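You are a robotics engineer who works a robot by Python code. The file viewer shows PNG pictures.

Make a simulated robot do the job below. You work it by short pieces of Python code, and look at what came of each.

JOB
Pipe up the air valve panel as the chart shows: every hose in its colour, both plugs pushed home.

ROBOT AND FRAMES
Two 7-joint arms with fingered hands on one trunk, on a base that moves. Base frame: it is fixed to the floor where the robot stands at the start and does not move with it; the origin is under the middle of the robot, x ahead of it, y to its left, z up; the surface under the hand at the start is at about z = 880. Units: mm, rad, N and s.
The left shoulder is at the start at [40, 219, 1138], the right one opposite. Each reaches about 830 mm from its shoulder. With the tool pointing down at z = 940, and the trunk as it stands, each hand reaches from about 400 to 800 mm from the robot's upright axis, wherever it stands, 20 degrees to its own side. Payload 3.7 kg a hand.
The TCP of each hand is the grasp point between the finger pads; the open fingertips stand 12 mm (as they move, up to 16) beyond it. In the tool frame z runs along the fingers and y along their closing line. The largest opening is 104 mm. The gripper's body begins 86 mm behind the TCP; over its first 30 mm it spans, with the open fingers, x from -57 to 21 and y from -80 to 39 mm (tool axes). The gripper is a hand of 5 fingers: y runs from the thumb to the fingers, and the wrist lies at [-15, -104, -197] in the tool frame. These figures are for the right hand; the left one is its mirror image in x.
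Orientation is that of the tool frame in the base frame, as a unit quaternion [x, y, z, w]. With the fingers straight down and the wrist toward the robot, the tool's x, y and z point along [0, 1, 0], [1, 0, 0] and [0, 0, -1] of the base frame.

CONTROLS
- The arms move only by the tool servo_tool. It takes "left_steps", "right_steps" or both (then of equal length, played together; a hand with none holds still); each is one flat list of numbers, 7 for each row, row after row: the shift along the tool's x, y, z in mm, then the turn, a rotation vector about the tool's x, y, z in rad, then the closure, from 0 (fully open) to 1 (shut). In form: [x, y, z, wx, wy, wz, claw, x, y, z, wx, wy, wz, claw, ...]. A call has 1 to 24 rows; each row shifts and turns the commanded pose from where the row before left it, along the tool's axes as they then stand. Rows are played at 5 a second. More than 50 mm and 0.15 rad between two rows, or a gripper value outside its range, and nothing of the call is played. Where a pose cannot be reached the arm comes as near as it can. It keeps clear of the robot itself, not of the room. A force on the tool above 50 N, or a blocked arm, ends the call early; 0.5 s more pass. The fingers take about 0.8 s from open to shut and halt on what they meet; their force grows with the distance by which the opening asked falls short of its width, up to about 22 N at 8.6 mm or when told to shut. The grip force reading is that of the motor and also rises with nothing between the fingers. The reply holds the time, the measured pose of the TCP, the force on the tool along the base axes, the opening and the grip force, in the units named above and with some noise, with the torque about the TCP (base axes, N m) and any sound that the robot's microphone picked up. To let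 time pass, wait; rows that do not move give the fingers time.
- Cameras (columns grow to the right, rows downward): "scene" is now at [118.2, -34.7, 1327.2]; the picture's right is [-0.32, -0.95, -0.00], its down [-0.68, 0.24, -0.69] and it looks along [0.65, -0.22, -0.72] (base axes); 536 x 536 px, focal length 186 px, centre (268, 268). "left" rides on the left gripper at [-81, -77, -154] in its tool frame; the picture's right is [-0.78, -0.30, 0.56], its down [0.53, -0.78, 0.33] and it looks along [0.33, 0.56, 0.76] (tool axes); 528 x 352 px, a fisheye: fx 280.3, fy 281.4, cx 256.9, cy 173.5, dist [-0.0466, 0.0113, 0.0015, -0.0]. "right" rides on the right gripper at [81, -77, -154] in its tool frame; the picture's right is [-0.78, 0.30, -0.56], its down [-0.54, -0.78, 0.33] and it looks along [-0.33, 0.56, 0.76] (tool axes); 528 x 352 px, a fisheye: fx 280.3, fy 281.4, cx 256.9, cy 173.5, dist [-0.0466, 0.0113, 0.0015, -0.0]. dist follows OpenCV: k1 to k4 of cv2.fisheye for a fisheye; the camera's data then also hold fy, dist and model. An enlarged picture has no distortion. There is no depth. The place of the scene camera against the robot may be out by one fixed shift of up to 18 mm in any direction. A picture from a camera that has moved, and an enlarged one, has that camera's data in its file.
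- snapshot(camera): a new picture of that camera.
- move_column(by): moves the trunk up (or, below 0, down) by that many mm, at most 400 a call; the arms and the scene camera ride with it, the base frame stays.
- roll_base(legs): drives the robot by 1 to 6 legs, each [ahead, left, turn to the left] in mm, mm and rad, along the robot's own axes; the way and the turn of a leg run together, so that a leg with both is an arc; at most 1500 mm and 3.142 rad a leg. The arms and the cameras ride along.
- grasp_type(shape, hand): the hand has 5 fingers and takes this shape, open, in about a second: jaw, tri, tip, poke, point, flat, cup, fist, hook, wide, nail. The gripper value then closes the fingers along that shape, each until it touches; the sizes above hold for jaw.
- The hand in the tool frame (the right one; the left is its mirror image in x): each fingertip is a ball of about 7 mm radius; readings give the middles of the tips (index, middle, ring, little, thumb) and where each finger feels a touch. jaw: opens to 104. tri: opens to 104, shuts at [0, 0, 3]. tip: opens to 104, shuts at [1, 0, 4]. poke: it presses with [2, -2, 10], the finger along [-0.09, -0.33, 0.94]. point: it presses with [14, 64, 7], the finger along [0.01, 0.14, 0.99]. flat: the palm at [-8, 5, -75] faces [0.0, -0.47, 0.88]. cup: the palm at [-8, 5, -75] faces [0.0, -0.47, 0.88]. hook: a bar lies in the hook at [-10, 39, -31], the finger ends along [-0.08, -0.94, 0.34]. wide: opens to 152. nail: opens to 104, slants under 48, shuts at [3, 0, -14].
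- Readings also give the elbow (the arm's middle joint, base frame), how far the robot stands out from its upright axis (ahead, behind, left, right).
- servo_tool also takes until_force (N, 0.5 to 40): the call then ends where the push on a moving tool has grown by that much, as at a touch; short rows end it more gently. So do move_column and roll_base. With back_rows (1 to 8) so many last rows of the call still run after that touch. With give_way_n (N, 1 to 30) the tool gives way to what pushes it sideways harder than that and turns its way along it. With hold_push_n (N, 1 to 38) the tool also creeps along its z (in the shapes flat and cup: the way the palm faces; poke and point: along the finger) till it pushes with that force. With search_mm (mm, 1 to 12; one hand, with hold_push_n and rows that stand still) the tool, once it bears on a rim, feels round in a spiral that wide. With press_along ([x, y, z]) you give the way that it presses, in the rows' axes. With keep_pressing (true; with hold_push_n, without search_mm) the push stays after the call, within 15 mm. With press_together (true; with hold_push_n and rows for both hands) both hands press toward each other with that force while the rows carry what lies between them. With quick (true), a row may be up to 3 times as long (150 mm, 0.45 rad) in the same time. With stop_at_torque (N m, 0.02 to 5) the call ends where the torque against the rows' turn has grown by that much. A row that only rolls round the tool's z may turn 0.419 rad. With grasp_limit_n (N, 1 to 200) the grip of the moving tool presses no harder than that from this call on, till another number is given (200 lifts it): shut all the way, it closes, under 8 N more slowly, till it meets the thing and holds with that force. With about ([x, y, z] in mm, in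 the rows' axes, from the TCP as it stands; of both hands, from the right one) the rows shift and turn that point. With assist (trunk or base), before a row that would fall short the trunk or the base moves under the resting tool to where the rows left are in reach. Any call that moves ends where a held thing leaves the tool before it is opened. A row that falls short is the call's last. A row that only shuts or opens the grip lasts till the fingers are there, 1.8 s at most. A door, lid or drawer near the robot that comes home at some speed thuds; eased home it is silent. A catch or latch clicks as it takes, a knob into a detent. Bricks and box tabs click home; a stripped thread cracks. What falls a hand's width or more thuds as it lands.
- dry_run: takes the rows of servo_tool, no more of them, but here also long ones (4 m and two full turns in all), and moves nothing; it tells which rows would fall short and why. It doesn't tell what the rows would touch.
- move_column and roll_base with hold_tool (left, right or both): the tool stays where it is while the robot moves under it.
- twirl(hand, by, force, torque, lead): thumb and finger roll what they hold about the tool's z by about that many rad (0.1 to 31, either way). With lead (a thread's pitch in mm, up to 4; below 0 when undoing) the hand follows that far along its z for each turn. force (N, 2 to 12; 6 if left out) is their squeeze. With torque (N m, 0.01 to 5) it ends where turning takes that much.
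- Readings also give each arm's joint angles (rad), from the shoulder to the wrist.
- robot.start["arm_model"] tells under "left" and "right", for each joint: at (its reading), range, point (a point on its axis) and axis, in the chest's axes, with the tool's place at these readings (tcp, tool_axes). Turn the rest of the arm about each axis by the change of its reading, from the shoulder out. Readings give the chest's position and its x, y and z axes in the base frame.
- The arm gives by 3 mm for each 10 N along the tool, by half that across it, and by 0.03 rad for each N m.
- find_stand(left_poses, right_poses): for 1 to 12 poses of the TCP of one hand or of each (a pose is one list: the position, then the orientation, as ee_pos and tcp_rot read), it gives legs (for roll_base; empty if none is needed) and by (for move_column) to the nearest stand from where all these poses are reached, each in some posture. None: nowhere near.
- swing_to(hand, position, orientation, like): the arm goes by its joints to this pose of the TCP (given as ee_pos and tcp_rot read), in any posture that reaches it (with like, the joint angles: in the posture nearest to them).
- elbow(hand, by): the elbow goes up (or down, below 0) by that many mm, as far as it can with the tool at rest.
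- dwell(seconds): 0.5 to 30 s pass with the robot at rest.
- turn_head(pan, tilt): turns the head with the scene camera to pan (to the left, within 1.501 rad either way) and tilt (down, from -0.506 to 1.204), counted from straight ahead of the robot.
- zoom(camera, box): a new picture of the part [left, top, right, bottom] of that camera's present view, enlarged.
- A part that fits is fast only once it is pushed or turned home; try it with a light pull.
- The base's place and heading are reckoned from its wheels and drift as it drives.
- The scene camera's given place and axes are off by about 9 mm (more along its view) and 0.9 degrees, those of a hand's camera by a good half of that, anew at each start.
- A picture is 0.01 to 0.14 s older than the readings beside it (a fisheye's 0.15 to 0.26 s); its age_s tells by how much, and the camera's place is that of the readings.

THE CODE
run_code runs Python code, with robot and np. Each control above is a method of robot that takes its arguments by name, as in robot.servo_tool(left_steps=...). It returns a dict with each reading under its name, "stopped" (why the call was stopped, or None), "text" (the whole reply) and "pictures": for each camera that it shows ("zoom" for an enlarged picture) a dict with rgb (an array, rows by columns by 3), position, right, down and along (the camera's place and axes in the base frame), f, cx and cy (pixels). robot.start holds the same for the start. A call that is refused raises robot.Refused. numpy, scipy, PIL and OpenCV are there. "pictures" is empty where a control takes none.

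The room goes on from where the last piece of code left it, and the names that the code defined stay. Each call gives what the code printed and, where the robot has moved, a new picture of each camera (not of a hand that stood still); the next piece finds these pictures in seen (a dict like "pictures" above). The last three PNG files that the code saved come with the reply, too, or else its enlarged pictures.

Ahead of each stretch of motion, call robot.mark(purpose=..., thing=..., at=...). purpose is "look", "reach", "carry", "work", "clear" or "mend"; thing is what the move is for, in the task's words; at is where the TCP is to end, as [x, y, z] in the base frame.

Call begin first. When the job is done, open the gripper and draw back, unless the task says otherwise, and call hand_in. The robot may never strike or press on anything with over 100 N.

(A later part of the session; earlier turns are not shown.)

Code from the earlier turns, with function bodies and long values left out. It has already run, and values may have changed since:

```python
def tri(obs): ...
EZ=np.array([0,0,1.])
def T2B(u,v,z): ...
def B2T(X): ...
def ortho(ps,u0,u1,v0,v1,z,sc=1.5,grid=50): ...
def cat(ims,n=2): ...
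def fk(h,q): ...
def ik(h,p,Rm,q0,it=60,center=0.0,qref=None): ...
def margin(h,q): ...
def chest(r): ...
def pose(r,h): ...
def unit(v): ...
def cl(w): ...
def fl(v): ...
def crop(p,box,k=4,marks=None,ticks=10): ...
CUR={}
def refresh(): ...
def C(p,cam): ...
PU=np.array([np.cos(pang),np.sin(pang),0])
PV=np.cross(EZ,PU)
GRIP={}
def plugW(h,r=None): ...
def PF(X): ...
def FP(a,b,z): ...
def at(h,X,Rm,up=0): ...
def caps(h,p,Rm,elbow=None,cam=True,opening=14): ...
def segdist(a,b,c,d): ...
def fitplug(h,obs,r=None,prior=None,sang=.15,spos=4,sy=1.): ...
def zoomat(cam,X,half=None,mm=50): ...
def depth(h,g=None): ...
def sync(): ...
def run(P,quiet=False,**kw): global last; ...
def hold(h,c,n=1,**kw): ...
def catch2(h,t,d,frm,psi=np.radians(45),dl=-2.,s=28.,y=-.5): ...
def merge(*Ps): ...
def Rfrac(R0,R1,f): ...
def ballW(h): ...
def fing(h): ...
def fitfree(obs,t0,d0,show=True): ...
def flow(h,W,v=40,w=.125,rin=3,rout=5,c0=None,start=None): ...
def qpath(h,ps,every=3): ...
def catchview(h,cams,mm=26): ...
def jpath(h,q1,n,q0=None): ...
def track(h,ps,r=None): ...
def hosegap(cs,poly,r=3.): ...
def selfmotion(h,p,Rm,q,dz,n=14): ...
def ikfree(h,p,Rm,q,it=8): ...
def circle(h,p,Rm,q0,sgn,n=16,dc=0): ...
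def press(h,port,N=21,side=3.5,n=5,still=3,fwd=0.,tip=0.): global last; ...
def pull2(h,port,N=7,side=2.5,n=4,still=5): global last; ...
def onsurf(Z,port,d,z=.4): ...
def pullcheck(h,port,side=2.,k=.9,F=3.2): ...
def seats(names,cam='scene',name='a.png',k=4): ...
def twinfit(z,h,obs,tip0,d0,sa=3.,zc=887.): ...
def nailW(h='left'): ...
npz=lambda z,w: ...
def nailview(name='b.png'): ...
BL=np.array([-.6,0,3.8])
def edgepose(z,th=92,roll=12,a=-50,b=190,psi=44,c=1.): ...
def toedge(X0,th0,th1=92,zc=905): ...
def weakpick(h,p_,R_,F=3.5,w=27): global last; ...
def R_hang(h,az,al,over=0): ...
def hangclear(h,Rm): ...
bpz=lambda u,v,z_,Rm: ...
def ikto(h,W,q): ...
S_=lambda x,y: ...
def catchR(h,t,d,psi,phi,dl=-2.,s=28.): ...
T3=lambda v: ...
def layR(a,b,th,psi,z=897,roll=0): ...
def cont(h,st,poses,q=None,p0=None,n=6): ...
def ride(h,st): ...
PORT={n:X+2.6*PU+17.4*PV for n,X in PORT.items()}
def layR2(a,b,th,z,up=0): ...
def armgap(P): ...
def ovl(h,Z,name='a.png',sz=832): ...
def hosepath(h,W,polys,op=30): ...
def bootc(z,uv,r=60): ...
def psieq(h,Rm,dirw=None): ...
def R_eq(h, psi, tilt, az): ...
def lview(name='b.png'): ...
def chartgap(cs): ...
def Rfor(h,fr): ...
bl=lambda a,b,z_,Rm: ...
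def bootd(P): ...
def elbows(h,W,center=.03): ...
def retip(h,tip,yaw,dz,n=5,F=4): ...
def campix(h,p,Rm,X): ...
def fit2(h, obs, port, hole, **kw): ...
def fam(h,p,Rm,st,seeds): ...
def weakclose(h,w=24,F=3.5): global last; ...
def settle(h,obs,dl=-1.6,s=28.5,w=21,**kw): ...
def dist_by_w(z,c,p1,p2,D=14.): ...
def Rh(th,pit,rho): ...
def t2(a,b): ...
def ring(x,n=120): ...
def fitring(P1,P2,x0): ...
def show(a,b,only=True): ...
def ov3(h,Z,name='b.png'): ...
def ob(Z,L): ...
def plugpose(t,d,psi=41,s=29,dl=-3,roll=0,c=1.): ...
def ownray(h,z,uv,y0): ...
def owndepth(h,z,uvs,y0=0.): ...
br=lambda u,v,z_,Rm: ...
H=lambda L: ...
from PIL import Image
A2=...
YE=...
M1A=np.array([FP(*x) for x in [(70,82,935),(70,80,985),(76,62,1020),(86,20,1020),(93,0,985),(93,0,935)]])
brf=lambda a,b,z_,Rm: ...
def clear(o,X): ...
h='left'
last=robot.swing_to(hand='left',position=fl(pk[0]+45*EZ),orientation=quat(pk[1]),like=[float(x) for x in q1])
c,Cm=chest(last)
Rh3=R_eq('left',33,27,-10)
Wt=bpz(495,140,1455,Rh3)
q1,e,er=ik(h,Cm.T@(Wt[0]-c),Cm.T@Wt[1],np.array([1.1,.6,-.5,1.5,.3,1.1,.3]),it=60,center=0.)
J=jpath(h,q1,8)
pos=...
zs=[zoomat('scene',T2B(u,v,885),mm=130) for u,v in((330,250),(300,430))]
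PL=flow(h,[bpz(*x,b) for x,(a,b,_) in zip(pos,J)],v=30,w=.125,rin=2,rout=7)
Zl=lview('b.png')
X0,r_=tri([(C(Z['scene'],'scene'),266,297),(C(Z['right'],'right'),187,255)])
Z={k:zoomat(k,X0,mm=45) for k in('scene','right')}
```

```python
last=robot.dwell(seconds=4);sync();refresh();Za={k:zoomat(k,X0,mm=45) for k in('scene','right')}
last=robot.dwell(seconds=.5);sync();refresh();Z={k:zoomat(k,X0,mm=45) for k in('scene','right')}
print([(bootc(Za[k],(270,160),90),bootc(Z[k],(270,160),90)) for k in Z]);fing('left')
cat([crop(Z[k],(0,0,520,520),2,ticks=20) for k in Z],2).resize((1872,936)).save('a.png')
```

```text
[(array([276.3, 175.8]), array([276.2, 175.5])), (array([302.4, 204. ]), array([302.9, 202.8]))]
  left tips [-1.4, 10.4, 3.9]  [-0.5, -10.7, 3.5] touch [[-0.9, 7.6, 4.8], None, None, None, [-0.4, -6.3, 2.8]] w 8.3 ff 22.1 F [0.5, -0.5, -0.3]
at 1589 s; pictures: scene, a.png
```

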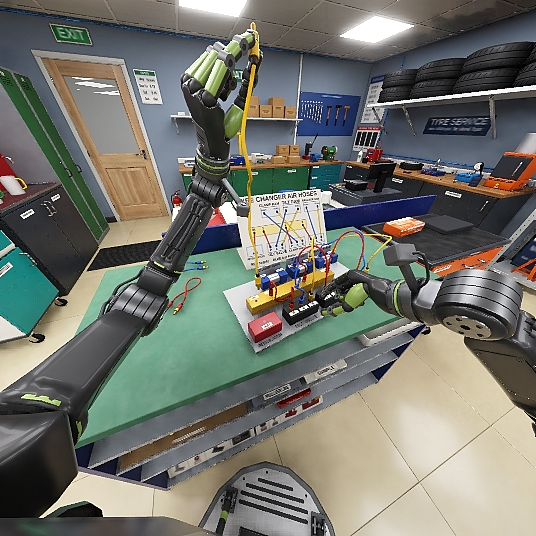

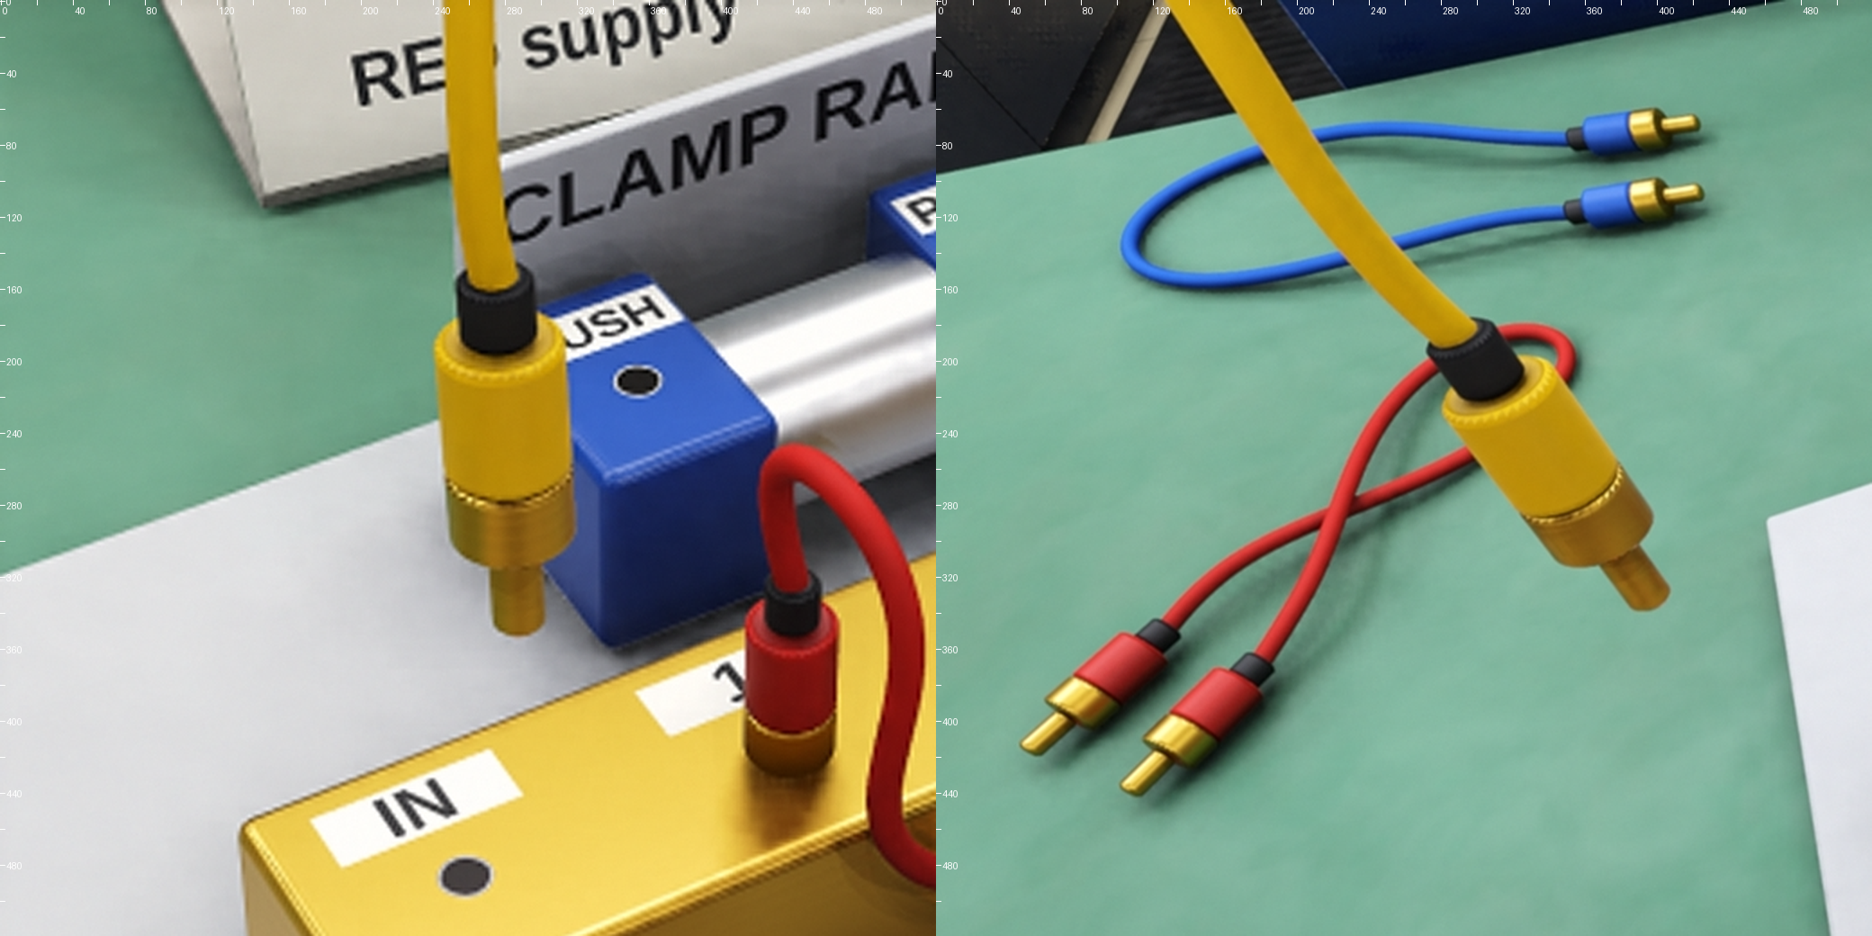

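```python
t,d=fitfree([(Z['scene'],'scene',0,(288,344),.4),(Z['scene'],'scene',47,(274,155),.4),(Z['right'],'right',0,(397,329),.4),(Z['right'],'right',47,(291,189),.4)],X0-25*EZ,-EZ);print(B2T(t),T3(d))
h='right';c,Cm=chest(last)
p1,R1,n1=catch2(h,t,d,50,np.radians(41),dl=-.3,s=29.5);print(np.degrees(np.arcsin(-R1[2,2])))
W=flow(h,[(p1-50*n1+2*EZ,R1,cl(32)),(p1-1.5*n1,R1,cl(27))],v=20,w=.1,rin=2,rout=6);track(h,W);print(min(armgap({h:W})));hosepath(h,W,[M1A],op=30)
```

```text
tip [ -14.4    5.  1058.7] dir [-0. -0. -1.] res [-1.2  1.1  1.1  1.2  1.4 -0.2 -1.3 -2.1]
[ 483.6  110.5 1058.7] [ 0. -0. -1.]
50.32156767021542
  track right end [ 1.2   0.26 -0.99  2.02  0.78 -1.5   1.68] min margin 0.20 maxerr 0.0 elbow over table z 9999
78
[[ 110  102   92   84   80   80   82   86   89   87   86   86]
 [ 983  988  995 1002 1009 1015 1019 1023 1026 1028 1031 1033]]
at 1589 s; pictures: none, as the robot has not moved
```

```python
robot.mark(purpose='reach',thing='hanging plug of the yellow hose, for clamp valve B',at=fl(p1))
run({h:W+[W[-1]]});p,Rm=pose(last,h);GRIP[h]=(Rm.T@(t-p),Rm.T@d);depth(h)
Z=catchview(h,('scene','right'))
```

```text
right err [ 0.6 -0.9  0. ] rot 0.004
   right depth offset 2.3 (+ is outward), grip 29.5 from tip, y -0.2
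  right tips [1.4, 20.8, 4.0]  [-0.1, -20.5, 3.1] touch None w 26.8 ff 0.0 F [1.2, -0.9, -0.6]
at 1591 s; pictures: scene, right, a.png
```

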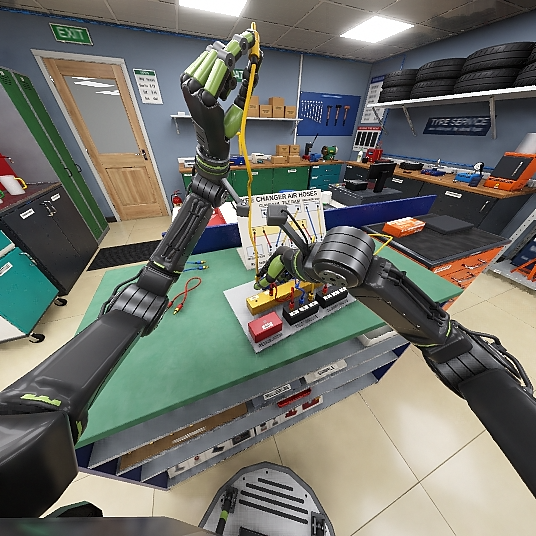

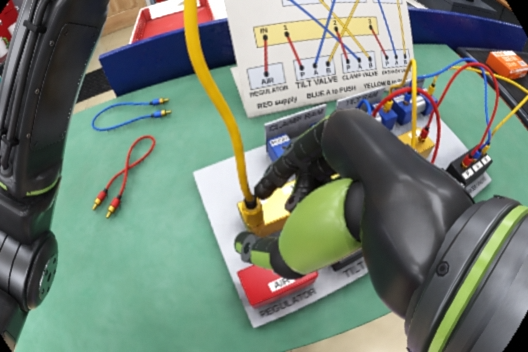

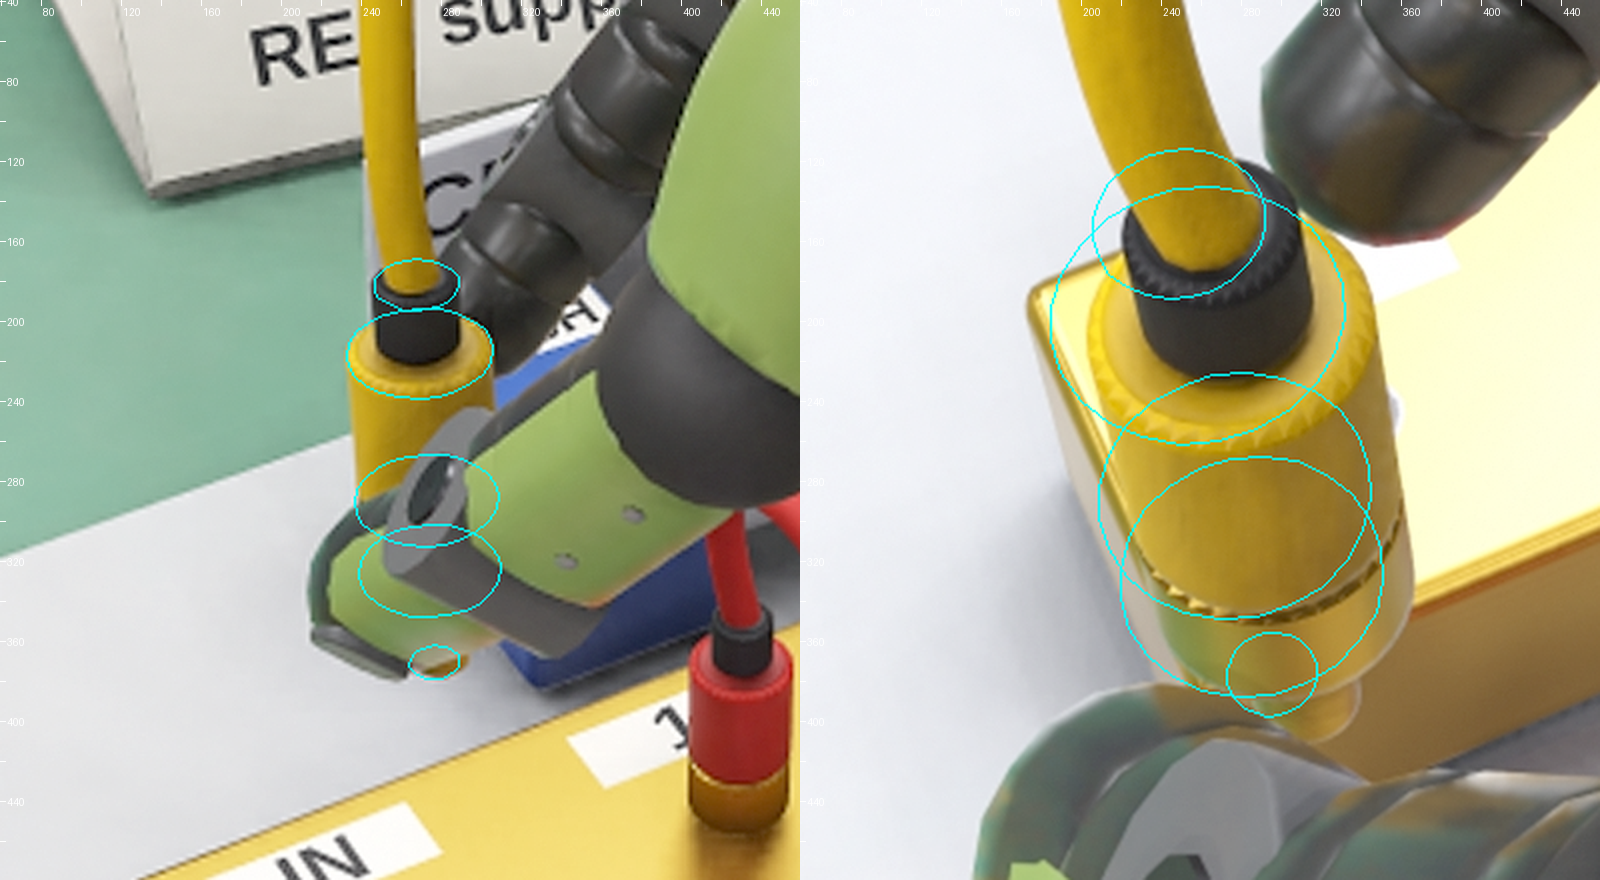

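```python
settle(h,[(Z['right'],'right',47,(264,155)),(Z['right'],'right',40,(275,200)),(Z['right'],'right',22.5,(294,291)),(Z['right'],'right',0,(317,388)),(Z['scene'],'scene',47,(266,182)),(Z['scene'],'scene',0,(280,368))],dl=-.5,s=29.5,w=22,spos=4,sy=4,sang=.15)
Z=catchview(h,('scene','right'))
```

```text
right tip [-16.9  -0.6  26.1] centre [ 2.9 -1.2  3.5] y0 0.2 psi 41.3 side 1.1 res/sigma [-1.   0.2 -1.2 -0.3 -1.2 -0.7 -1.4 -0.9  1.3 -0.   0.6  0.4]
   right depth offset 1.5 (+ is outward), grip 28.3 from tip, y -1.2
mv [ 2.2 -0.6  0.6]
   right depth offset -3.2 (+ is outward), grip 30.1 from tip, y -1.9
  right tips [-0.3, 17.3, 4.2]  [0.2, -18.0, 2.8] touch None w 21.0 ff 0.1 F [0.1, 0.0, -0.4]
at 1593 s; pictures: scene, right, a.png
```

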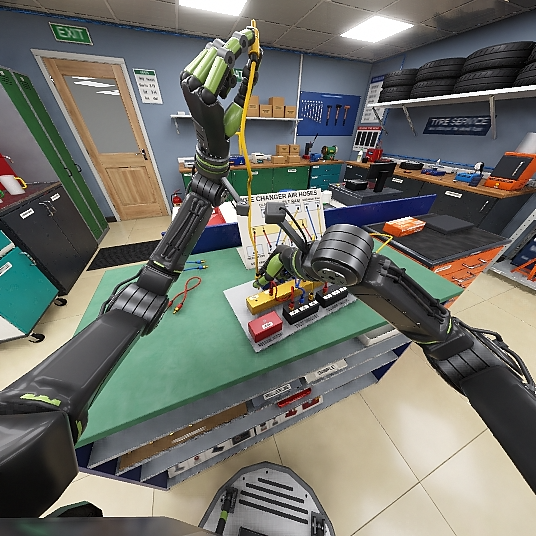

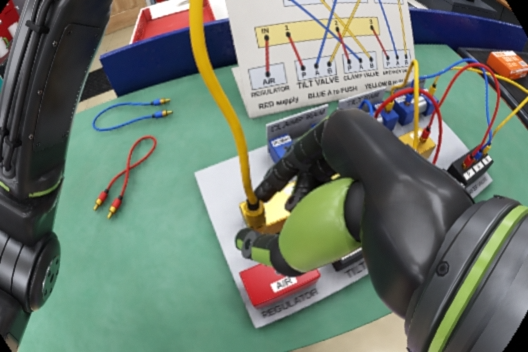

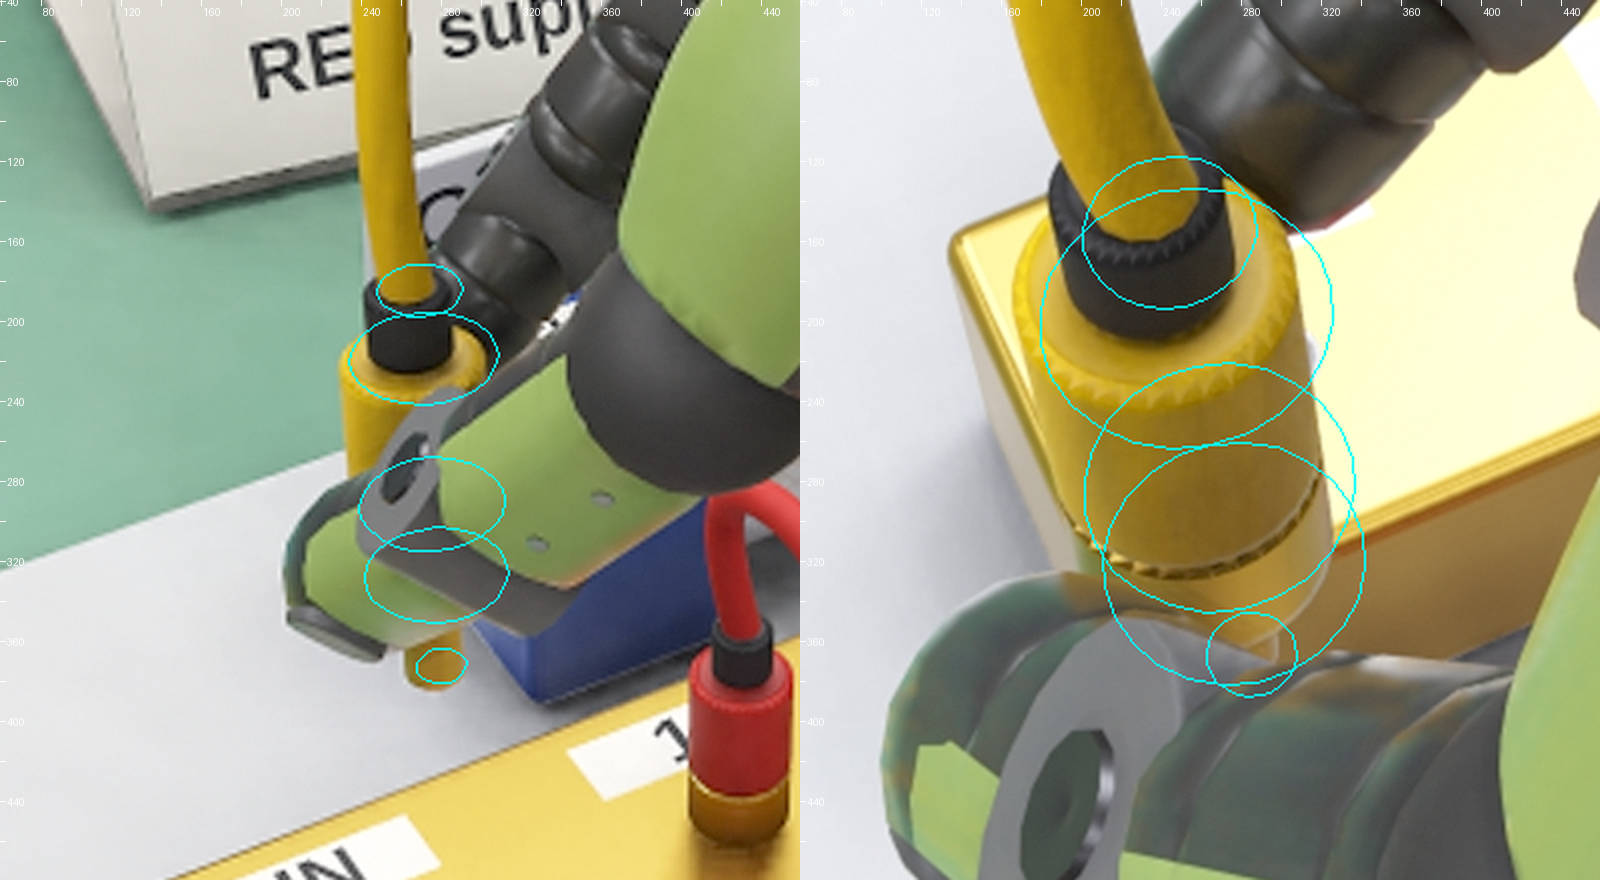

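```python
fitplug(h,[(Z['right'],'right',47,(228,137)),(Z['right'],'right',40,(237,182)),(Z['right'],'right',22.5,(258,269)),(Z['scene'],'scene',47,(264,188)),(Z['scene'],'scene',0,(276,376))],spos=4,sy=4,sang=.15);depth(h)
for y_ in(-1.,0.,1.): owndepth(h,Z['right'],[(228,137),(237,182),(258,269)],y0=y_)
```

```text
right tip [-22.   -0.1  26.8] centre [-2.  -0.2  4.5] y0 -0.3 psi 42.0 side 0.1 res/sigma [ 0.4  0.6  0.4  0.1  0.1 -0.1 -0.4 -0.3 -0.   0. ]
   right depth offset -1.4 (+ is outward), grip 32.3 from tip, y -0.2
[-1.4, -1.4, -1.7] [array([ 11.1,  -1. , -10. ]), array([ 5.7, -1. , -3.9]), array([-6.2, -1. ,  8.9])]
[-0.9, -0.8, -1.1] [array([10.3, -0. , -8.4]), array([ 4.8,  0. , -2.2]), array([-7.2, -0. , 10.8])]
[-0.4, -0.3, -0.6] [array([ 9.5,  1. , -6.7]), array([ 4. ,  1. , -0.4]), array([-8.2,  1. , 12.7])]
at 1593 s; pictures: none, as the robot has not moved
```

```python
hold(h,1.,n=2,grasp_limit_n=200);Z=catchview(h,('scene','right'))
```

```text
right tips [2.0, 11.2, 4.4]  [0.6, -10.9, 2.8] touch [[1.9, 7.1, 2.5], None, None, None, [0.0, -7.3, 2.0]] w 10.1 ff 22.4 F [0.8, -0.5, 0.7]
at 1594 s; pictures: scene, right, a.png
```

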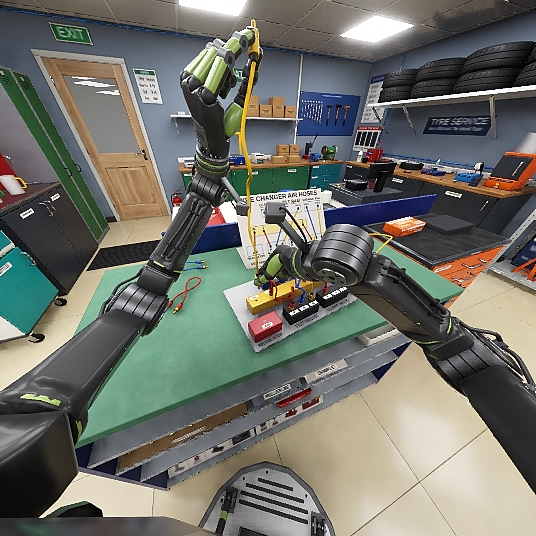

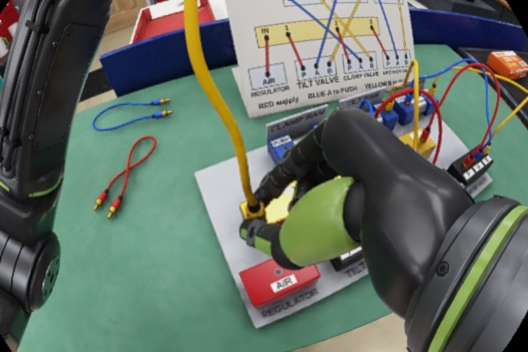

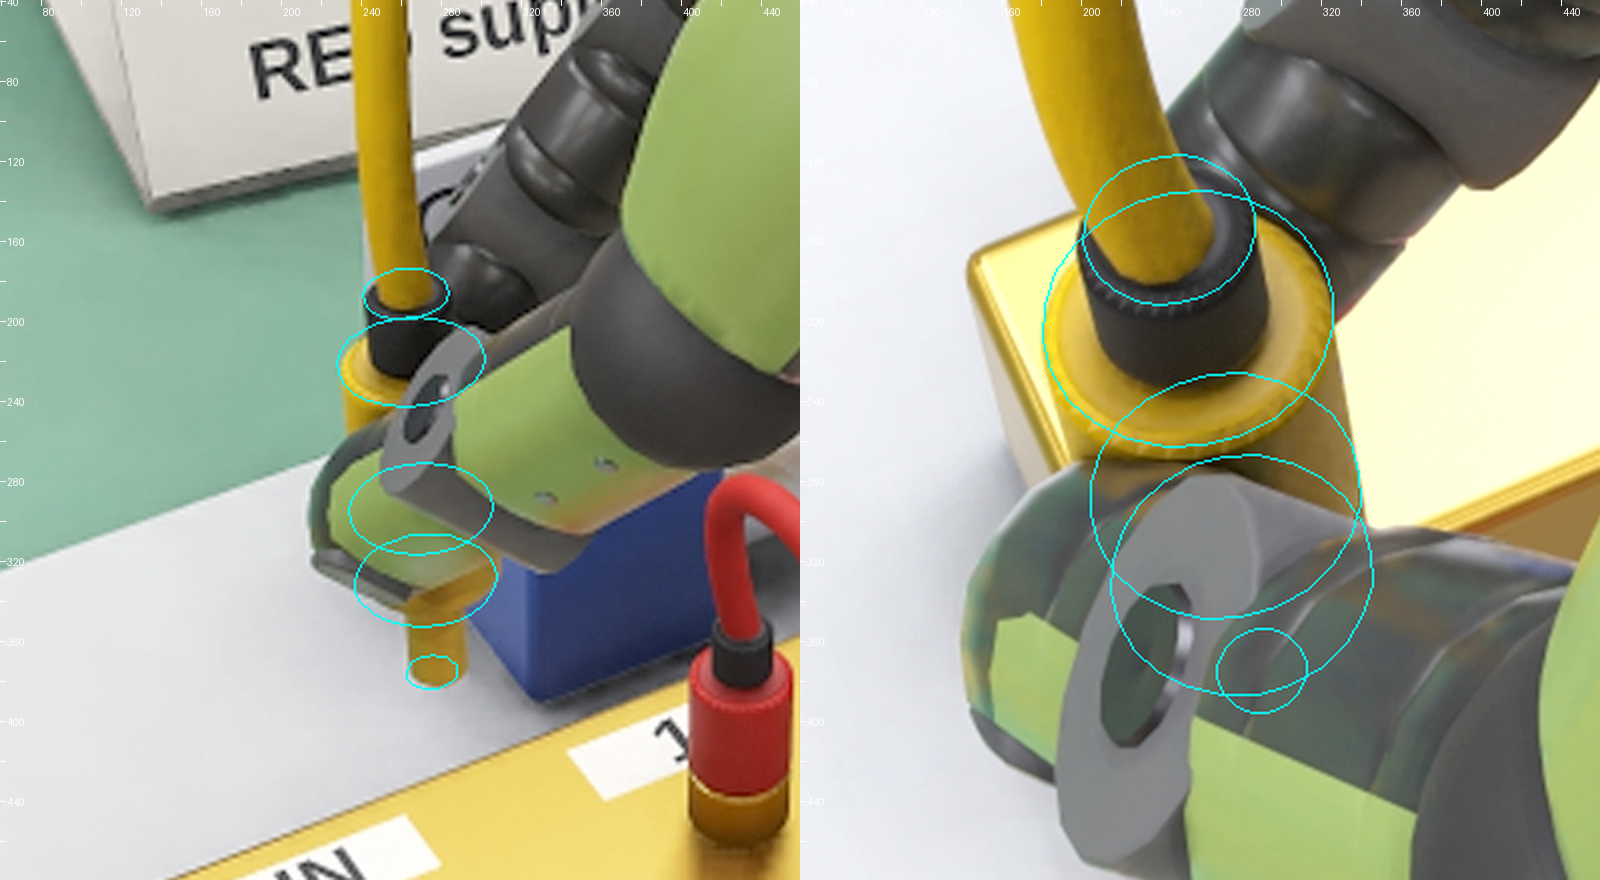

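```python
fitplug(h,[(Z['right'],'right',47,(243,160)),(Z['right'],'right',40,(254,206)),(Z['scene'],'scene',47,(263,189)),(Z['scene'],'scene',0,(278,374))],spos=3,sy=1,sang=.1);depth(h)
fitplug('left',[(Zl['left'],'left',47,(307,158)),(Zl['left'],'left',40,(294,198)),(Zl['scene'],'scene',47,(274,449)),(Zl['scene'],'scene',0,(269,128))],spos=2,sy=1,sang=.1);depth('left')
c,Cm=chest(last)
BA=np.array([FP(*x) for x in [(129,0,935),(129,0,985),(125,15,1015),(135,50,1000),(165,90,960),(195,125,1010),(218,155,1020),(225,167,985),(225,167,935)]])
R3=np.array([FP(*x) for x in [(319,82,935),(319,82,990),(335,60,1070),(355,20,1070),(361,0,990),(361,0,935)]])
print({k:PF(v)[:2].round() .tolist() for k,v in PORT.items() if k[-1]=='3'})
for frm in(10,20,30):
    Rm=Rfor('right',frm);p,_,_=at('right',PORT['B2'],Rm,-14)
    q,e,er=ik('right',Cm.T@(p-c),Cm.T@Rm,np.array([1.1,.45,-1.25,2.05,.4,-1.47,2.15]),it=80,center=.03)
    el=c+Cm@fk('right',q)[2][3];cs=caps('right',p,Rm,elbow=el);o=np.array(CUR['scene']['position']);Xp=PORT['B2']+3*EZ;cs4=caps('right',p+18*EZ,Rm,elbow=el)
    print(frm,np.round(q,2),'e %.1f m %.2f'%(e,margin('right',q)),B2T(el).round(),'gaps',[round(hosegap(cs,x)) for x in(A2,YE,R3)],'cam',PF(p+Rm@np.array([81,-77,-154])).round(),'view',round(min(segdist(Xp+12*unit(o-Xp),o,x,y)-r for x,y,r in cs4)))
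for frm in(-85,-95,-105,-115):
    Rm=Rfor('left',frm);p,_,_=at('left',PORT['PULL1'],Rm,-14)
    q,e,er=ik('left',Cm.T@(p-c),Cm.T@Rm,np.array([1.3,.4,-1.1,1.3,.8,-1.,1.4]),it=80,center=.03)
    el=c+Cm@fk('left',q)[2][3];cs=caps('left',p,Rm,elbow=el)
    NP=[min(segdist(a,b,FP(60,199,958),FP(330,199,958))-r for a,b,r in cs)]
    print(frm,np.round(q,2),'e %.1f m %.2f'%(e,margin('left',q)),B2T(el).round(),'gaps',[round(hosegap(cs,x)) for x in(A2,BA,M1A)],'plate',np.round(NP),'cam',PF(p+Rm@np.array([-81,-77,-154])).round())
```

```text
right tip [-22.3   0.7  26.8] centre [-2.2 -0.3  4.5] y0 0.0 psi 42.0 side 1.8 res/sigma [ 0.1  0.1 -0.1 -0.7  0.   0.1  0.   0. ]
   right depth offset -1.6 (+ is outward), grip 32.4 from tip, y -0.3
left tip [19.6 -1.7 23.1] centre [-2.  -0.9  2.4] y0 0.1 psi 46.1 side -1.5 res/sigma [-0.6 -0.1 -0.4 -0.7  0.5 -0.1 -0.1 -0.1]
   left depth offset -0.1 (+ is outward), grip 28.0 from tip, y -0.9
{'A3': [398.0, 0.0], 'B3': [435.0, 0.0], 'M3': [319.0, 82.0], 'P3': [361.0, 0.0], 'PULL3': [437.0, 167.0], 'PUSH3': [359.0, 168.0]}
10 [ 1.   0.7 -1.1  1.6  0.5 -1.1  1.9] e 0.0 m 0.86 [ 821. -298. 1054.] gaps [44, 94, 26] cam [ 238.  -56. 1122.] view 11
20 [ 1.1  0.7 -1.1  1.6  0.6 -0.9  1.7] e 0.0 m 0.90 [ 830. -310. 1066.] gaps [51, 102, 19] cam [ 249.  -66. 1122.] view 10
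30 [ 1.1  0.7 -1.2  1.5  0.9 -0.8  1.5] e 0.0 m 0.98 [ 837. -315. 1081.] gaps [52, 110, 12] cam [ 261.  -74. 1122.] view 10
-85 [ 1.   0.4 -1.1  1.4  0.2 -1.2  2. ] e 0.0 m 0.77 [ 229.  103. 1025.] gaps [38, 29, -8] plate [-1.] cam [ 117.   82. 1110.]
-95 [ 1.   0.4 -1.   1.4  0.3 -1.   1.9] e 0.0 m 0.84 [ 210.  109. 1031.] gaps [51, 38, 14] plate [-10.] cam [ 103.   92. 1110.]
-105 [ 1.   0.5 -1.1  1.4  0.6 -0.8  1.6] e 0.0 m 0.88 [ 197.  114. 1039.] gaps [65, 44, 35] plate [-7.] cam [  91.  105. 1110.]
-115 [ 1.1  0.5 -1.1  1.3  0.9 -0.7  1.3] e 0.0 m 0.90 [ 194.  119. 1049.] gaps [77, 42, 55] plate [-8.] cam [  82.  119. 1110.]
at 1594 s; pictures: none, as the robot has not moved
```

```python
Rl0=pose(last,'left')[1];Rr0=pose(last,'right')[1];RRf=Rfor('right',16);RLf=Rfor('left',-91)
print(PF(ballW('left')),PF(plugW('right')[0]),np.round(last['left_joint angles'],2))
PRa=flow('right',[at('right',FP(50,-35,1082),Rfrac(Rr0,RRf,.2)),at('right',FP(165,-58,1088),Rfrac(Rr0,RRf,.55)),at('right',FP(262,-38,1072),Rfrac(Rr0,RRf,.9)),at('right',FP(298,-8,1050),RRf)],v=24,rin=3,rout=5)
PLa=flow('left',[bl(60,25,1452,Rl0),bl(135,30,1432,Rl0),bl(190,40,1400,Rl0)],v=14,rin=3,rout=5)
P=merge({'left':PLa},{'right':PRa});print(len(PLa),len(PRa));qL=track('left',P['left']);track('right',P['right']);print(armgap(P));print(bootd(P));elbows('left',P['left'],0.);hosepath('right',P['right'][::2],[A2,YE,M1A,BA,R3],op=14);hosepath('left',P['left'][::2],[A2,YE],op=14)
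pE=at('left',PORT['PULL1'],RLf,130)[0];q1,e,er=ik('left',Cm.T@(pE-c),Cm.T@RLf,np.array([1.3,.4,-1.1,1.4,.4,-1.2,1.9]),it=80,center=0.);print(q1.round(2),B2T(c+Cm@fk('left',q1)[2][3]))
for f in np.arange(1,9)/8:
    o=fk('left',qL+(q1-qL)*f);a=c+Cm@o[0];b=Cm@o[1];d_=-b@GRIP['left'][1]
    print(PF(a+b@BL).round(),'boot',np.round([d_@PU,d_@PV,d_[2]],2),'cam',PF(a+b@np.array([-81,-77,-154])).round(),'wrist',PF(a+b@np.array([15,-104,-197])).round(),'elbow',B2T(c+Cm@o[2][3]).round())
```

```text
[   1.5   32.1 1454.9] [ -13.5    6.4 1057.6] [ 1.1  0.4 -0.5  1.4  0.2  1.   0.4]
19 19
  track left end [ 1.6  -0.2  -0.66  0.06  0.2   1.73  0.28] min margin 0.03 maxerr 21.1 elbow over table z 1074
  track right end [ 1.2   0.64 -0.88  1.7   0.73 -1.32  1.67] min margin 0.38 maxerr 0.0 elbow over table z 9999
[74, 77, 82, 89, 98, 108, 116, 122, 125, 127, 127, 128, 128, 128, 127, 124, 121, 117, 116]
[336, 332, 325, 318, 314, 313, 312, 311, 310, 309, 308, 310, 312, 314, 316, 318, 319, 320, 321]
[[ 233  258  288  319  351  395  379]
 [ 124  121  115  106   92   59   73]
 [1074 1082 1097 1114 1138 1199 1161]]
[[ 123  125  128  116  108   94   80   75   67   65]
 [ 132  130  127  114   98   92   96  101  102  103]
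 [  89   98   97  105  127  146  169  190  198  201]
 [ 107  116  115  107  114  128  142  157  164  166]
 [ 274  265  246  219  191  160  121   80   52   42]
 [1026 1032 1038 1041 1043 1045 1044 1042 1039 1038]]
[[ 219  207  189  172  154  135  115   95   81   77]
 [ 235  221  200  180  157  134  113   91   77   72]
 [1027 1032 1040 1051 1062 1075 1092 1121 1163 1156]]
[ 1.3  0.4 -1.1  1.5  0.5 -1.3  1.9] [ 227.   136.  1111.3]
[ 220.   71. 1411.] boot [-0.5 -0.6 -0.7] cam [ 148.   48. 1233.] wrist [ 115.  152. 1227.] elbow [ 384.   70. 1191.]
[ 250.  106. 1407.] boot [-0.6 -0.7 -0.4] cam [ 135.   53. 1262.] wrist [ 104.  155. 1240.] elbow [ 365.   85. 1179.]
[ 272.  136. 1386.] boot [-0.7 -0.7 -0.1] cam [ 125.   56. 1288.] wrist [  92.  152. 1249.] elbow [ 344.   99. 1166.]
[ 284.  157. 1347.] boot [-0.7 -0.6  0.3] cam [ 122.   61. 1309.] wrist [  79.  143. 1252.] elbow [ 323.  110. 1154.]
[ 283.  171. 1294.] boot [-0.6 -0.5  0.6] cam [ 122.   67. 1318.] wrist [  65.  129. 1249.] elbow [ 300.  120. 1142.]
[ 266.  177. 1229.] boot [-0.4 -0.4  0.8] cam [ 124.   75. 1312.] wrist [  49.  111. 1242.] elbow [ 277.  127. 1131.]
[ 228.  176. 1158.] boot [-0.2 -0.2  1. ] cam [ 122.   83. 1289.] wrist [  31.   89. 1230.] elbow [ 252.  133. 1121.]
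[ 168.  168. 1089.] boot [-0.  0.  1.] cam [ 109.   88. 1254.] wrist [  11.   64. 1214.] elbow [ 227.  136. 1111.]
at 1594 s; pictures: none, as the robot has not moved
```

```python
qS,e,er=ik('left',Cm.T@(bl(95,15,1430,Rl0)[0]-c),Cm.T@Rl0,np.array(last['left_joint angles']),it=80,center=0.);print(qS.round(2))
RJ=[Cm@fk('left',qS+(q1-qS)*f)[1] for f in np.arange(1,9)/8]
posL=[(122,32,1408),(146,54,1385),(165,78,1353),(178,100,1313),(185,122,1263),(184,142,1205),(177,158,1142),(168,167.5,1080)]
WpL=[bl(50,22,1448,Rl0),bl(95,18,1430,Rl0)]+[bl(*x,b) for x,b in zip(posL,RJ)]
PL1=flow('left',WpL[:6],v=17,w=.115,rin=3,rout=3)
PR1=flow('right',[at('right',FP(50,-35,1084),Rfrac(Rr0,RRf,.2)),at('right',FP(160,-58,1098),Rfrac(Rr0,RRf,.55)),at('right',FP(240,-45,1102),Rfrac(Rr0,RRf,.85)),at('right',FP(282,-18,1095),RRf)],v=17,rin=3,rout=5)
P=merge({'left':PL1},{'right':PR1});print(len(PL1),len(PR1));qL=track('left',P['left']);track('right',P['right']);print(armgap(P));print(bootd(P));elbows('left',P['left'],0.);hosepath('right',P['right'][::3],[A2,YE,R3],op=14);hosepath('left',P['left'][::3],[A2,YE],op=14)
```

```text
[ 1.2  0.2 -0.6  1.1  0.2  1.1  0.3]
22 24
  track left end [ 1.17  0.45 -0.73  1.55  0.61 -0.13  0.86] min margin 0.58 maxerr 0.0 elbow over table z 1074
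  track right end [ 1.32  0.66 -0.91  1.75  0.81 -1.41  1.71] min margin 0.38 maxerr 0.0 elbow over table z 9999
[73, 73, 73, 73, 74, 75, 74, 75, 80, 90, 99, 112, 127, 143, 158, 160, 162, 163, 163, 161, 159, 157, 157, 157]
[337, 333, 327, 319, 311, 303, 295, 287, 281, 276, 275, 274, 275, 277, 279, 281, 283, 286, 289, 290, 290, 289, 288, 288]
[[ 233  257  293  290  259  239  220  212]
 [ 124  120  111  110  117  123  128  129]
 [1074 1080 1090 1081 1073 1075 1079 1079]]
[[ 122  125  127  117  108   98   96   88]
 [ 132  130  127  114  101  100  107  105]
 [ 274  263  243  217  188  158  117   86]
 [1026 1033 1040 1045 1049 1054 1058 1059]]
[[ 219  196  157  150  168  179  190  190]
 [ 234  208  165  158  186  198  202  187]
 [1027 1033 1043 1035 1027 1029 1033 1032]]
at 1594 s; pictures: none, as the robot has not moved
```

```python
robot.mark(purpose='carry',thing='yellow hose for clamp valve B to clamp ram PULL',at=fl(P['left'][-1][0]))
run(P);fing('left');fing('right');print(B2T(np.array(last['left_elbow'])),np.round(last['left_joint angles'],2),np.round(last['right_joint angles'],2));refresh()
z=zoomat('scene',FP(200,60,1170),mm=230);Image.fromarray(z['rgb']).resize((1000,1000),Image.LANCZOS).save('a.png')
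```

```text
left err [ 0.9 -0.5  2.2] rot 0.005
   right err [ 0.5 -0.6  0.8] rot 0.006
  left tips [-1.4, 10.4, 3.9]  [0.0, -10.8, 3.6] touch [[-1.0, 6.7, 3.7], None, None, None, [0.3, -6.0, 3.6]] w 8.0 ff 22.0 F [0.0, -0.1, 0.0]
  right tips [1.1, 10.6, 3.8]  [2.0, -11.0, 2.3] touch [[0.8, 7.3, 3.8], None, None, None, [0.8, -6.3, 2.9]] w 10.0 ff 22.2 F [-0.6, -0.4, -0.3]
[ 208.7  128.9 1082.9] [ 1.2  0.5 -0.7  1.6  0.6 -0.1  0.9] [ 1.2  0.6 -0.7  1.8  0.7 -1.5  1.6]
at 1600 s; pictures: scene, right, left, a.png
```

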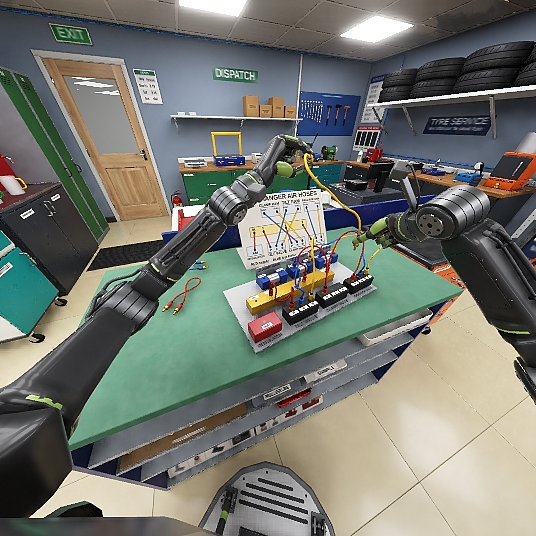

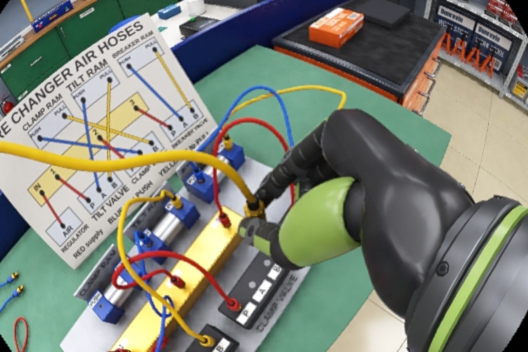

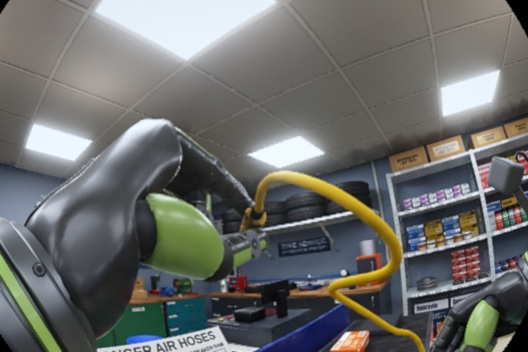

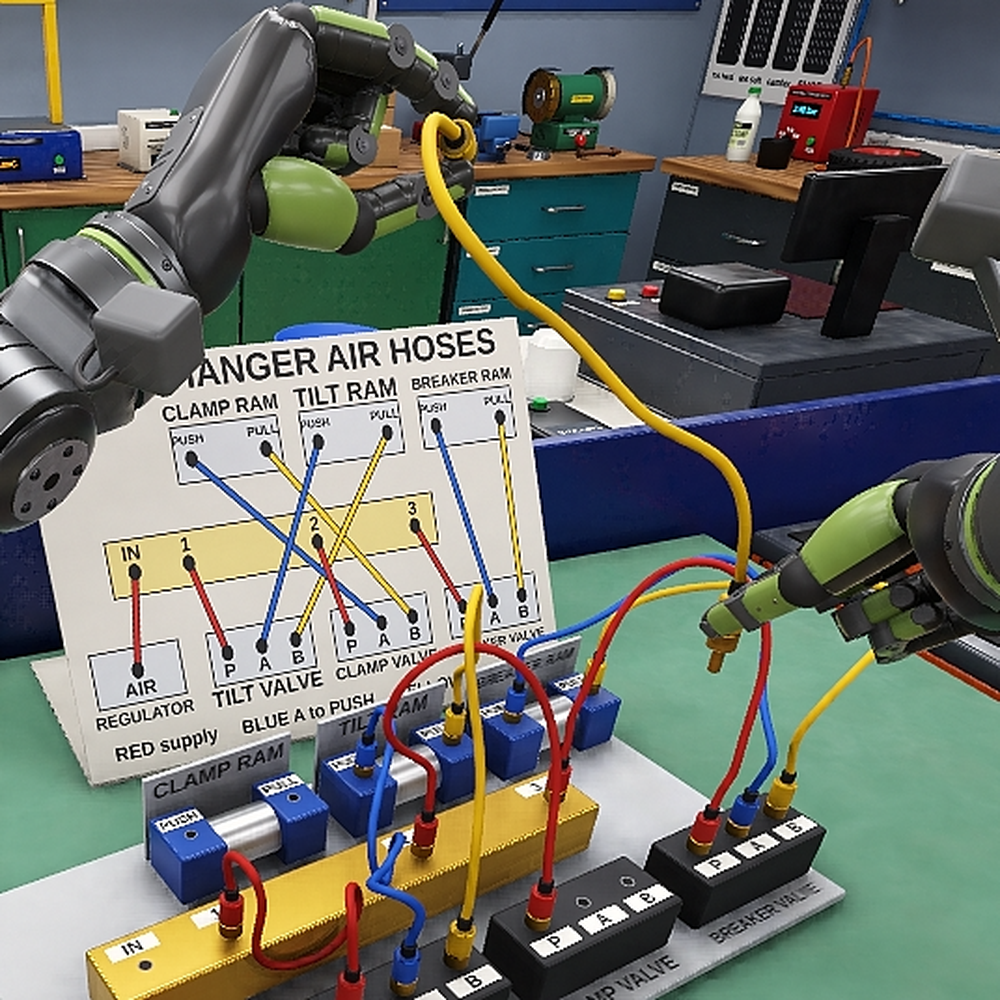

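```python
seats(['B1','P2','M2','M3','PUSH2','PULL2','PUSH3','A1'],cam='right',name='a.png')
seats(['P1','A1','B1','P2','P3','A3','M2','M3'],cam='scene',name='b.png')
c,Cm=chest(last);RLf=Rfor('left',-91)
PL2=flow('left',WpL[6:]+[at('left',PORT['PULL1'],RLf,75)],v=26,w=.12,rin=2,rout=5)
PR2=flow('right',[at('right',FP(293,-10,1075),RRf),at('right',FP(299,-4,1025),RRf)],v=6,rin=2,rout=4)
P=merge({'left':PL2},{'right':PR2});print(len(PL2),len(PR2));qL=track('left',P['left']);print(min(armgap(P)));print(bootd(P));elbows('left',P['left'],0.);hosepath('left',P['left'][::2],[A2,YE,M1A],op=14)
```

```text
18 16
  track left end [ 0.98  0.28 -0.7   1.51  0.25 -1.28  1.65] min margin 0.64 maxerr 0.0 elbow over table z 1023
157
[288, 285, 282, 279, 277, 274, 272, 270, 269, 269, 270, 273, 275, 276, 276, 276, 276, 276]
[[ 212  217  228  241  266  259]
 [ 128  123  116  110  101   91]
 [1079 1068 1055 1046 1044 1022]]
[[ 188  171  148  123  101   85   66   52   50]
 [ 181  158  130  102   80   71   76   75   78]
 [ 194  194  190  178  161  141  118   94   74]
 [1032 1024 1014 1006  999  995  995  980  970]]
at 1600 s; pictures: a.png, b.png
```

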